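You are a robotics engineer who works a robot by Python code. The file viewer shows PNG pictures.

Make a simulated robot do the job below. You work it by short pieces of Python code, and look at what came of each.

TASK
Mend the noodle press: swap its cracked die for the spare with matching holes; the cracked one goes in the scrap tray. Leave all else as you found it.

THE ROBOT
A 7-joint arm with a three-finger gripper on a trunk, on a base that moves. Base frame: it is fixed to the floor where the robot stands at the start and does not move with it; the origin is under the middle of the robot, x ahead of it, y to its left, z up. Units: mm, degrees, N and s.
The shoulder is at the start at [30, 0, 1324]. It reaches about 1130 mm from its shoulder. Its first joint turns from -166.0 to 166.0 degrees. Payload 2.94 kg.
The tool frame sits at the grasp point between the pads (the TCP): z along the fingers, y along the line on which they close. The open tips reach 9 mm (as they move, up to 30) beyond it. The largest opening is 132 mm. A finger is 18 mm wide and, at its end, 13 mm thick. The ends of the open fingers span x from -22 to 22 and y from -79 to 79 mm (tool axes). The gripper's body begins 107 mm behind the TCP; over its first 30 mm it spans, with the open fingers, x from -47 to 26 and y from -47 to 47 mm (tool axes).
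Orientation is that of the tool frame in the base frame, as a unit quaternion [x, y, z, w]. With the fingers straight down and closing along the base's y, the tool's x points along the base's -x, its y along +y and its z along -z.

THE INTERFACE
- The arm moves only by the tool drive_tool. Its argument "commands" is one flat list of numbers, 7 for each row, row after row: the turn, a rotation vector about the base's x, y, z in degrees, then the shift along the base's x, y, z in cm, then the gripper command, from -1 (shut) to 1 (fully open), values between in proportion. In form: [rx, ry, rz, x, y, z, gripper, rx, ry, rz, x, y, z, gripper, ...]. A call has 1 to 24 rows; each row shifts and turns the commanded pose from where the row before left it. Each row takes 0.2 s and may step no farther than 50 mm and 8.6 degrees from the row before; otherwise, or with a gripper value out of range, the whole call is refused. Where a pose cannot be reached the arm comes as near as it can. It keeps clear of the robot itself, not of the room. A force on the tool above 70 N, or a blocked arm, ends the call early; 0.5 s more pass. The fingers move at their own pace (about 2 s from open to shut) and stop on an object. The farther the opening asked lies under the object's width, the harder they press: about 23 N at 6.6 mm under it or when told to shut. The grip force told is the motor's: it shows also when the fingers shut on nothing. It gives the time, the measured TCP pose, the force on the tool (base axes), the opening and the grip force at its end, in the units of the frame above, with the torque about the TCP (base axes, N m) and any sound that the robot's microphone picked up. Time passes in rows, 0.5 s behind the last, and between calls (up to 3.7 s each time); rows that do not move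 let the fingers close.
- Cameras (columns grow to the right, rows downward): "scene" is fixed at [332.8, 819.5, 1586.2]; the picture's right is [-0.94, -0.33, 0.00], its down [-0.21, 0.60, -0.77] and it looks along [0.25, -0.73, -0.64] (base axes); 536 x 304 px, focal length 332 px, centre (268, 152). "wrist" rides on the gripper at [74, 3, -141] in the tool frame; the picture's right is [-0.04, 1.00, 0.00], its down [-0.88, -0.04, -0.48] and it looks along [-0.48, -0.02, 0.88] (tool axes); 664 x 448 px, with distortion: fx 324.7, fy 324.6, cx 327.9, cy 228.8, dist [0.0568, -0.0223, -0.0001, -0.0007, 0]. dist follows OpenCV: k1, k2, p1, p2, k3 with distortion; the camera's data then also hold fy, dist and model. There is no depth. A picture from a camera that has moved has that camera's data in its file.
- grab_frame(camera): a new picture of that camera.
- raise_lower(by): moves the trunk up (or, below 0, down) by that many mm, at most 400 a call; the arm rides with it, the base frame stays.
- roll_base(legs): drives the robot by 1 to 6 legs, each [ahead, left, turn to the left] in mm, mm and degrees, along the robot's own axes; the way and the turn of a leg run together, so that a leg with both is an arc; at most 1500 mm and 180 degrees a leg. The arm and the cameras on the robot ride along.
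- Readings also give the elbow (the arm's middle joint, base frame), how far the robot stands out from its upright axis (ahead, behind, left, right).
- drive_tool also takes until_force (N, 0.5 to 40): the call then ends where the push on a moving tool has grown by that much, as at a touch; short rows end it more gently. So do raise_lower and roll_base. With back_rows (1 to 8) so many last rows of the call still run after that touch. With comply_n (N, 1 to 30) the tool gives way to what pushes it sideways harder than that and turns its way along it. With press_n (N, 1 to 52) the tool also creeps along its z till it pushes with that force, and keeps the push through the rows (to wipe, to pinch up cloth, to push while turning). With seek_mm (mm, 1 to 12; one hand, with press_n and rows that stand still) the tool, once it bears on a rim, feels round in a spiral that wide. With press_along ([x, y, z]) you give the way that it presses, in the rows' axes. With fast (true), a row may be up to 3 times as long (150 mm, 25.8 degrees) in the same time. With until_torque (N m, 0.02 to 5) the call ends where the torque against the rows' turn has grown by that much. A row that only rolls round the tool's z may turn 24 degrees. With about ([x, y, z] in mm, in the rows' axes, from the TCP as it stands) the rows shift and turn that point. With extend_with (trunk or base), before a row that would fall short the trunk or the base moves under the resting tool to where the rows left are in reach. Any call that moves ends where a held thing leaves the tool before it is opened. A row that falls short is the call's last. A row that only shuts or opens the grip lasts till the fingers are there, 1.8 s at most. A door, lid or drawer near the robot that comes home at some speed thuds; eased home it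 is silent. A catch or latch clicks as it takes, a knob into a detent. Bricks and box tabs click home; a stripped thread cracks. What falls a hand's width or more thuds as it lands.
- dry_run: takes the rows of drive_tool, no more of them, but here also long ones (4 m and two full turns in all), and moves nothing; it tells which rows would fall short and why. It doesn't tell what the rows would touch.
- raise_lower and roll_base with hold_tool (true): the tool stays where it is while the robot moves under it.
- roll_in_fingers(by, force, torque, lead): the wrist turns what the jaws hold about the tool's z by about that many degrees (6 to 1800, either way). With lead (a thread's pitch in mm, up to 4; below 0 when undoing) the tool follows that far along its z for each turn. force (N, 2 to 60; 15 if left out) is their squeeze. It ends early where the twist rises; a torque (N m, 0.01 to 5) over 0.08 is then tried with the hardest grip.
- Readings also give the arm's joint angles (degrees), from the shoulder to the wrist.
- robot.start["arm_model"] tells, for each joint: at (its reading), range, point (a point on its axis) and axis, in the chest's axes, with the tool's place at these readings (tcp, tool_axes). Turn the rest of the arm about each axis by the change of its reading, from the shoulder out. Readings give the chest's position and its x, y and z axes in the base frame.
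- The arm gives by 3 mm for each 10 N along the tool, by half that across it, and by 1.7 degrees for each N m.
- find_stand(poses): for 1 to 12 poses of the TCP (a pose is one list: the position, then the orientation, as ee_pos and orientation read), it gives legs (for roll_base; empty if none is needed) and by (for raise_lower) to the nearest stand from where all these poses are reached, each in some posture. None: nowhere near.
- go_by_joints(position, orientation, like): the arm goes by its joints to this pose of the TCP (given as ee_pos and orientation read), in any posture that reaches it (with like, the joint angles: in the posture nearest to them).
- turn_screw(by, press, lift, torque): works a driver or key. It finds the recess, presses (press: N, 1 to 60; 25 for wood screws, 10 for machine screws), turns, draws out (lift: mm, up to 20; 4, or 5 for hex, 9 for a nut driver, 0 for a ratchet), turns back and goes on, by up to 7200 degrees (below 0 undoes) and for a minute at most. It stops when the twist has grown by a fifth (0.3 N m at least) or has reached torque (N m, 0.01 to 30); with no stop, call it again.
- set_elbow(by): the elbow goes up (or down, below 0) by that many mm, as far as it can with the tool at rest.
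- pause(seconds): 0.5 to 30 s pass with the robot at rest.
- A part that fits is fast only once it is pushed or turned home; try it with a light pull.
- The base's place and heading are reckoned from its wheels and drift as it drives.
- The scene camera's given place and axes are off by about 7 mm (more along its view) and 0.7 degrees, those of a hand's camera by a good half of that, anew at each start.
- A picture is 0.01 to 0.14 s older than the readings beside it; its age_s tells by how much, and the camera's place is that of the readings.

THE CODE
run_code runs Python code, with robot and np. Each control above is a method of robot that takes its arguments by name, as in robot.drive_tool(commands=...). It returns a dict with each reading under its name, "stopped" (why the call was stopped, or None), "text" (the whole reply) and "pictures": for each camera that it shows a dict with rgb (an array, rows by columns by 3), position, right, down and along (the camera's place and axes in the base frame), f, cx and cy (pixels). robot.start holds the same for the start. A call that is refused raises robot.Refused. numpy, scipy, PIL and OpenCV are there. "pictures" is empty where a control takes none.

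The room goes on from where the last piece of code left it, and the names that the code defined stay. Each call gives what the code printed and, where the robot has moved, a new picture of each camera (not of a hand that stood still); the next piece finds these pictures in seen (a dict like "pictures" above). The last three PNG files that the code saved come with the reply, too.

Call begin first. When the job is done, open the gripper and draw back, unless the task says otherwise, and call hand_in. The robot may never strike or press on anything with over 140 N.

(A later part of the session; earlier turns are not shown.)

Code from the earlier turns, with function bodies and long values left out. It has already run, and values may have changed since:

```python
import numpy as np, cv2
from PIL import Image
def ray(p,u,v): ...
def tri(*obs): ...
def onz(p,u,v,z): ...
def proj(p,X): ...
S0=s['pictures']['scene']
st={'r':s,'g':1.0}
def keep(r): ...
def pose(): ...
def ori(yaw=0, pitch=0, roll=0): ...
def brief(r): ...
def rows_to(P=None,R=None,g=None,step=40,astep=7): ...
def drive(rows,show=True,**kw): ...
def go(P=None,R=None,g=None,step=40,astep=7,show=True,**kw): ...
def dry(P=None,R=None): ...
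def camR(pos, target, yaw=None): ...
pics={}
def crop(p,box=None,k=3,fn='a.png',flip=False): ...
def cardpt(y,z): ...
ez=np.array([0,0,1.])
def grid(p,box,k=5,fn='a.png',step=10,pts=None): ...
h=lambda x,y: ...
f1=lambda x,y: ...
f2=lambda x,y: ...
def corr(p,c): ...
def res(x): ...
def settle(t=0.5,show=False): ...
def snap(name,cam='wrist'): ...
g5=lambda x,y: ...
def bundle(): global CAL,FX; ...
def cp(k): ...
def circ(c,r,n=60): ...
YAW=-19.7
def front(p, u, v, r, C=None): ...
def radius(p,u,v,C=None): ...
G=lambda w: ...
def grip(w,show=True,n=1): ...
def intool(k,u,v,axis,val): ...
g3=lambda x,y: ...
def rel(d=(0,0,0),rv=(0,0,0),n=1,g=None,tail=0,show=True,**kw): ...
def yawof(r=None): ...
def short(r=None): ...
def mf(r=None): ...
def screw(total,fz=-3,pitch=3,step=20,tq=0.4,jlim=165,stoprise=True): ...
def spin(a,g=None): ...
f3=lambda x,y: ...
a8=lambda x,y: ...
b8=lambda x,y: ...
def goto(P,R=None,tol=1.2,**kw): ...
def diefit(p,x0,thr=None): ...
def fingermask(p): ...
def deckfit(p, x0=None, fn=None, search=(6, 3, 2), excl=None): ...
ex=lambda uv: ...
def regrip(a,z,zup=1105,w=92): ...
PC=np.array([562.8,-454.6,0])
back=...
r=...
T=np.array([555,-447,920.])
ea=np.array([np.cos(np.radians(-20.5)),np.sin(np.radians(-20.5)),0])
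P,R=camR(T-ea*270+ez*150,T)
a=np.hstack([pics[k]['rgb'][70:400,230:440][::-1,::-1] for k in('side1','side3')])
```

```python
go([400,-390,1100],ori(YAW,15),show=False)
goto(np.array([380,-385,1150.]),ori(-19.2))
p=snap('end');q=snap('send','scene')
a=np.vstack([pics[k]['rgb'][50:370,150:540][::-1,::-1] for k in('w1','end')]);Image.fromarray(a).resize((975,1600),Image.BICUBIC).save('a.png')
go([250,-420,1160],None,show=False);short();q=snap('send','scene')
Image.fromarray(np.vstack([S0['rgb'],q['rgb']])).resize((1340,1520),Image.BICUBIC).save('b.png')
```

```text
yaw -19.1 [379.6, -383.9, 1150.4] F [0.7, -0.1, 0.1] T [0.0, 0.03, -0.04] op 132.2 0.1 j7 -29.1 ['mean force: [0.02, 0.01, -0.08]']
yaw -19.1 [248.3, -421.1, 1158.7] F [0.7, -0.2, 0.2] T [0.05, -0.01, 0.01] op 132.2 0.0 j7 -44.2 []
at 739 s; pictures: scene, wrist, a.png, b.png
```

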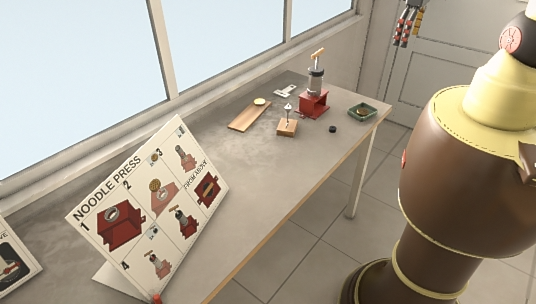

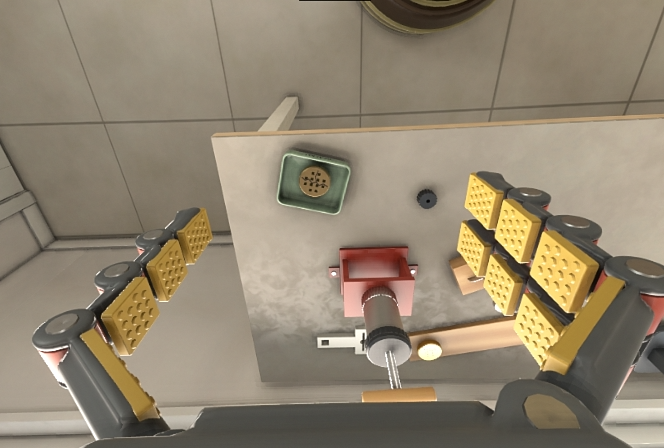

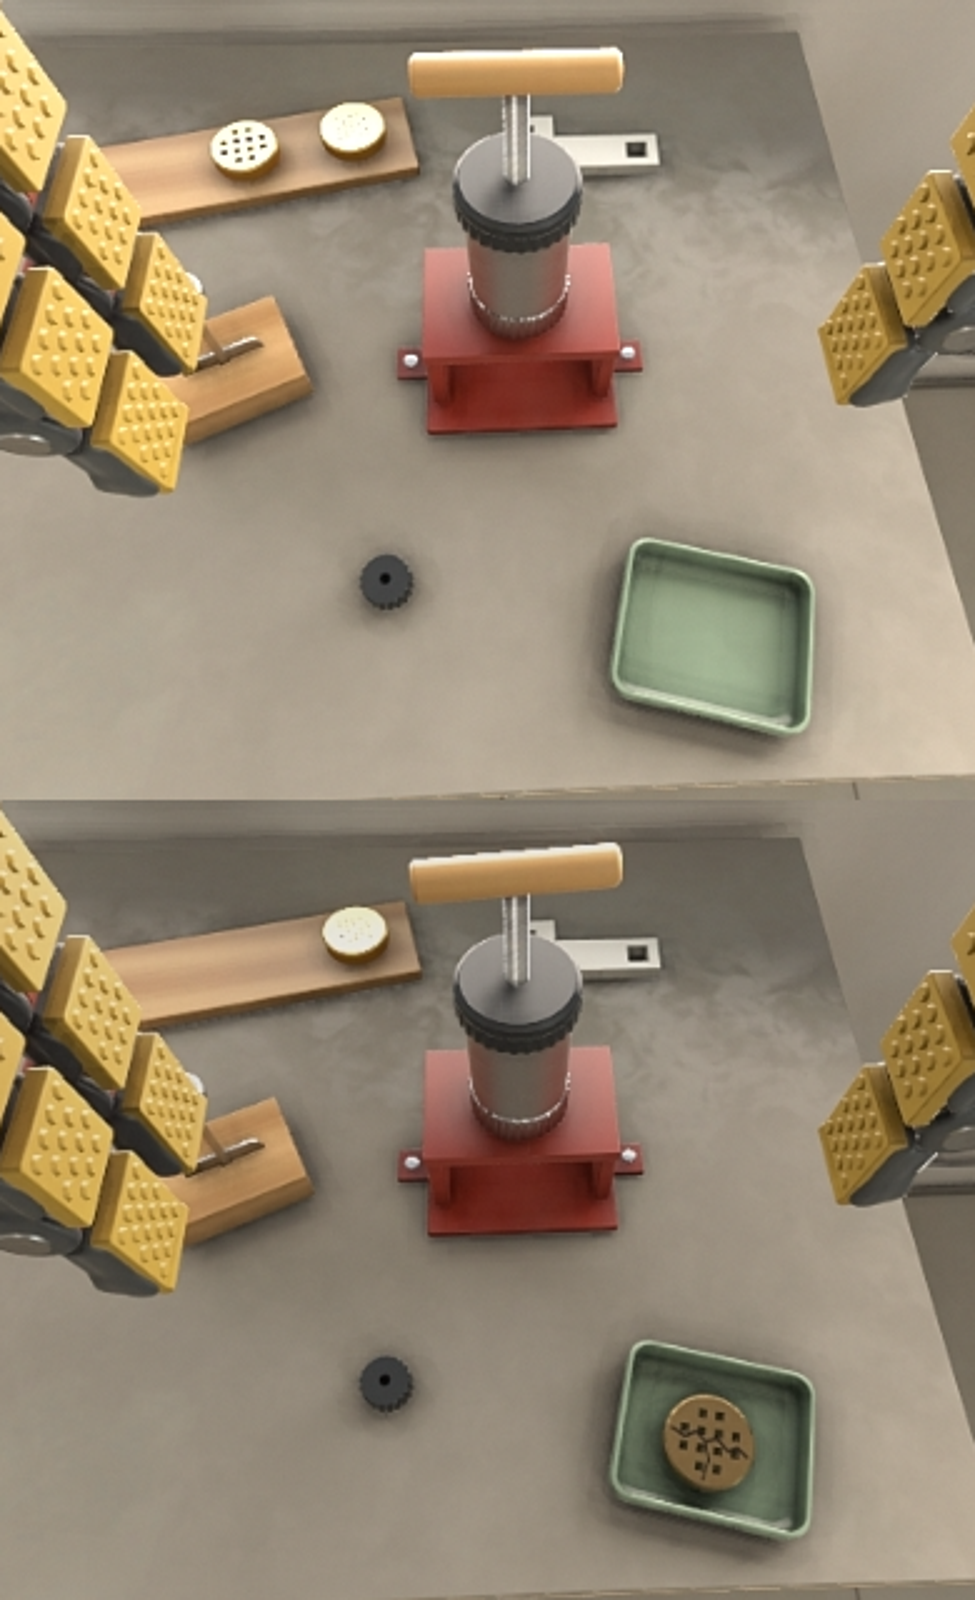

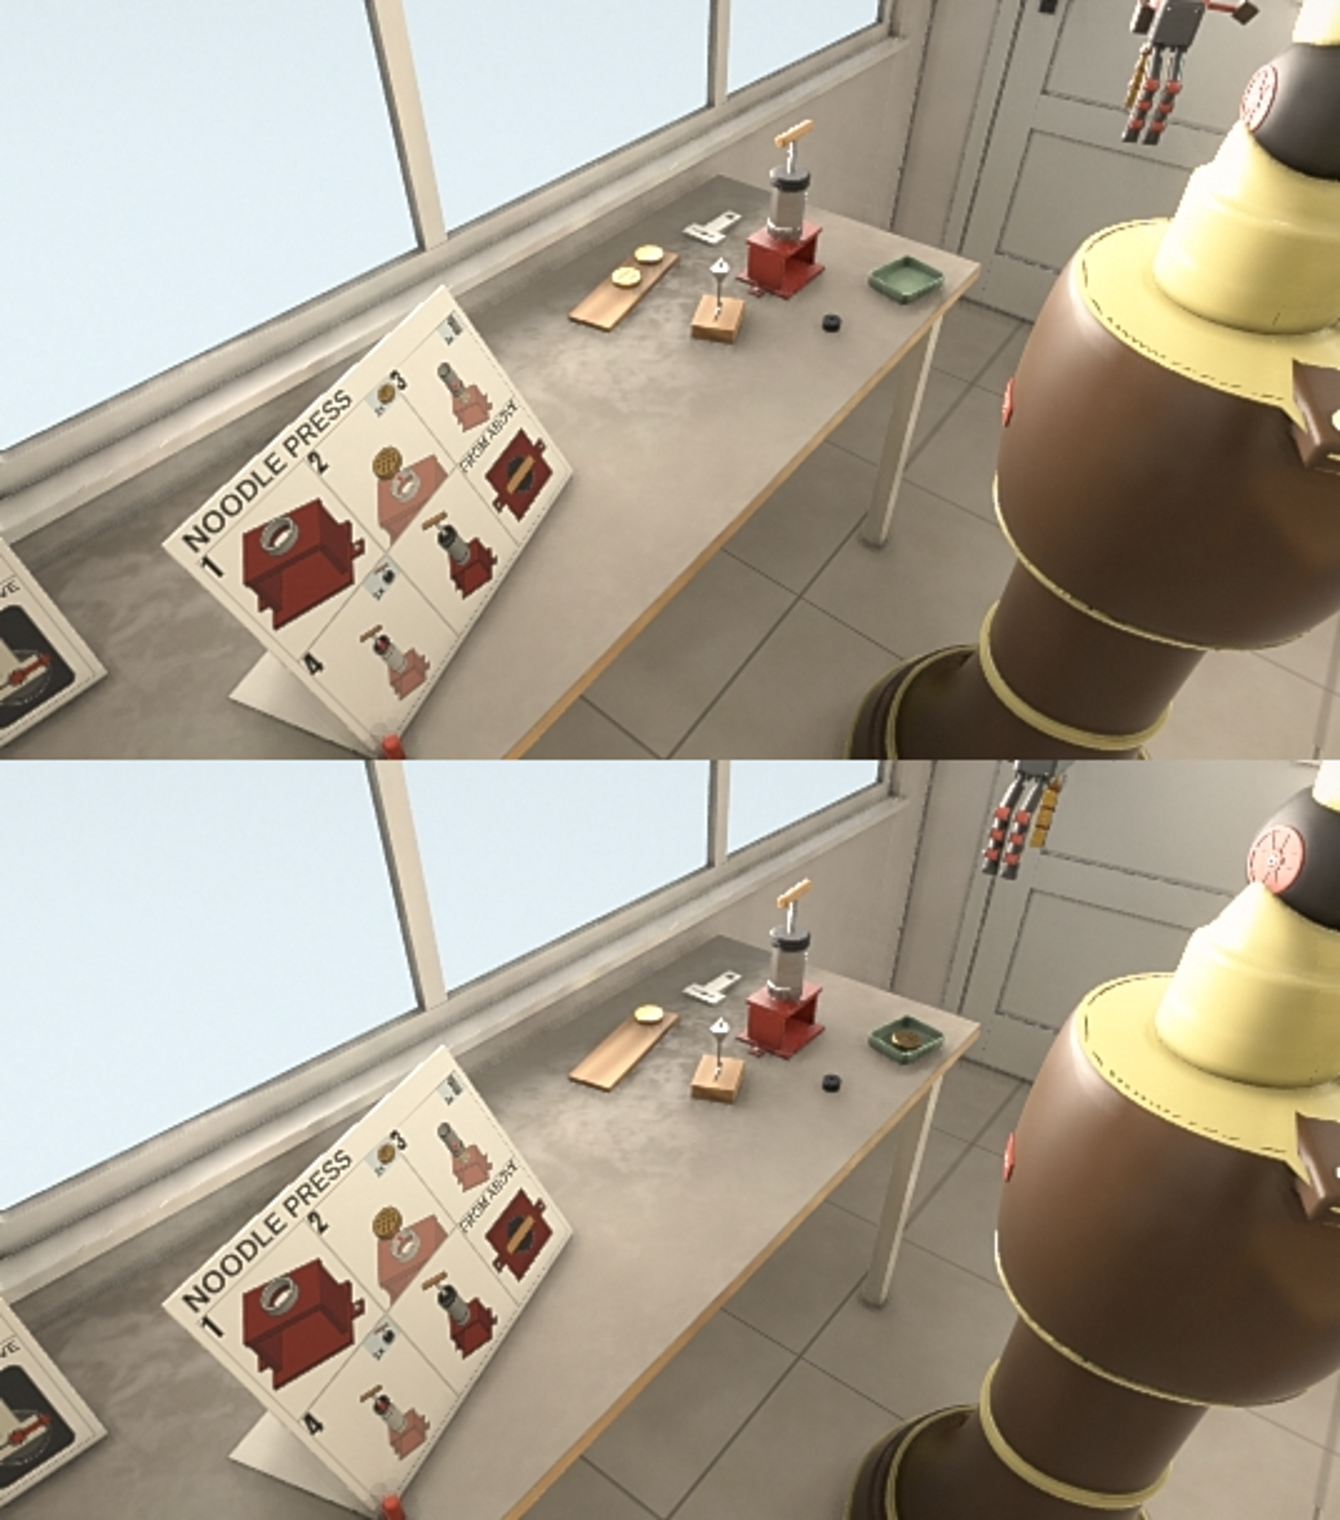

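Request:
hand_in()

```text
Handed in.
```

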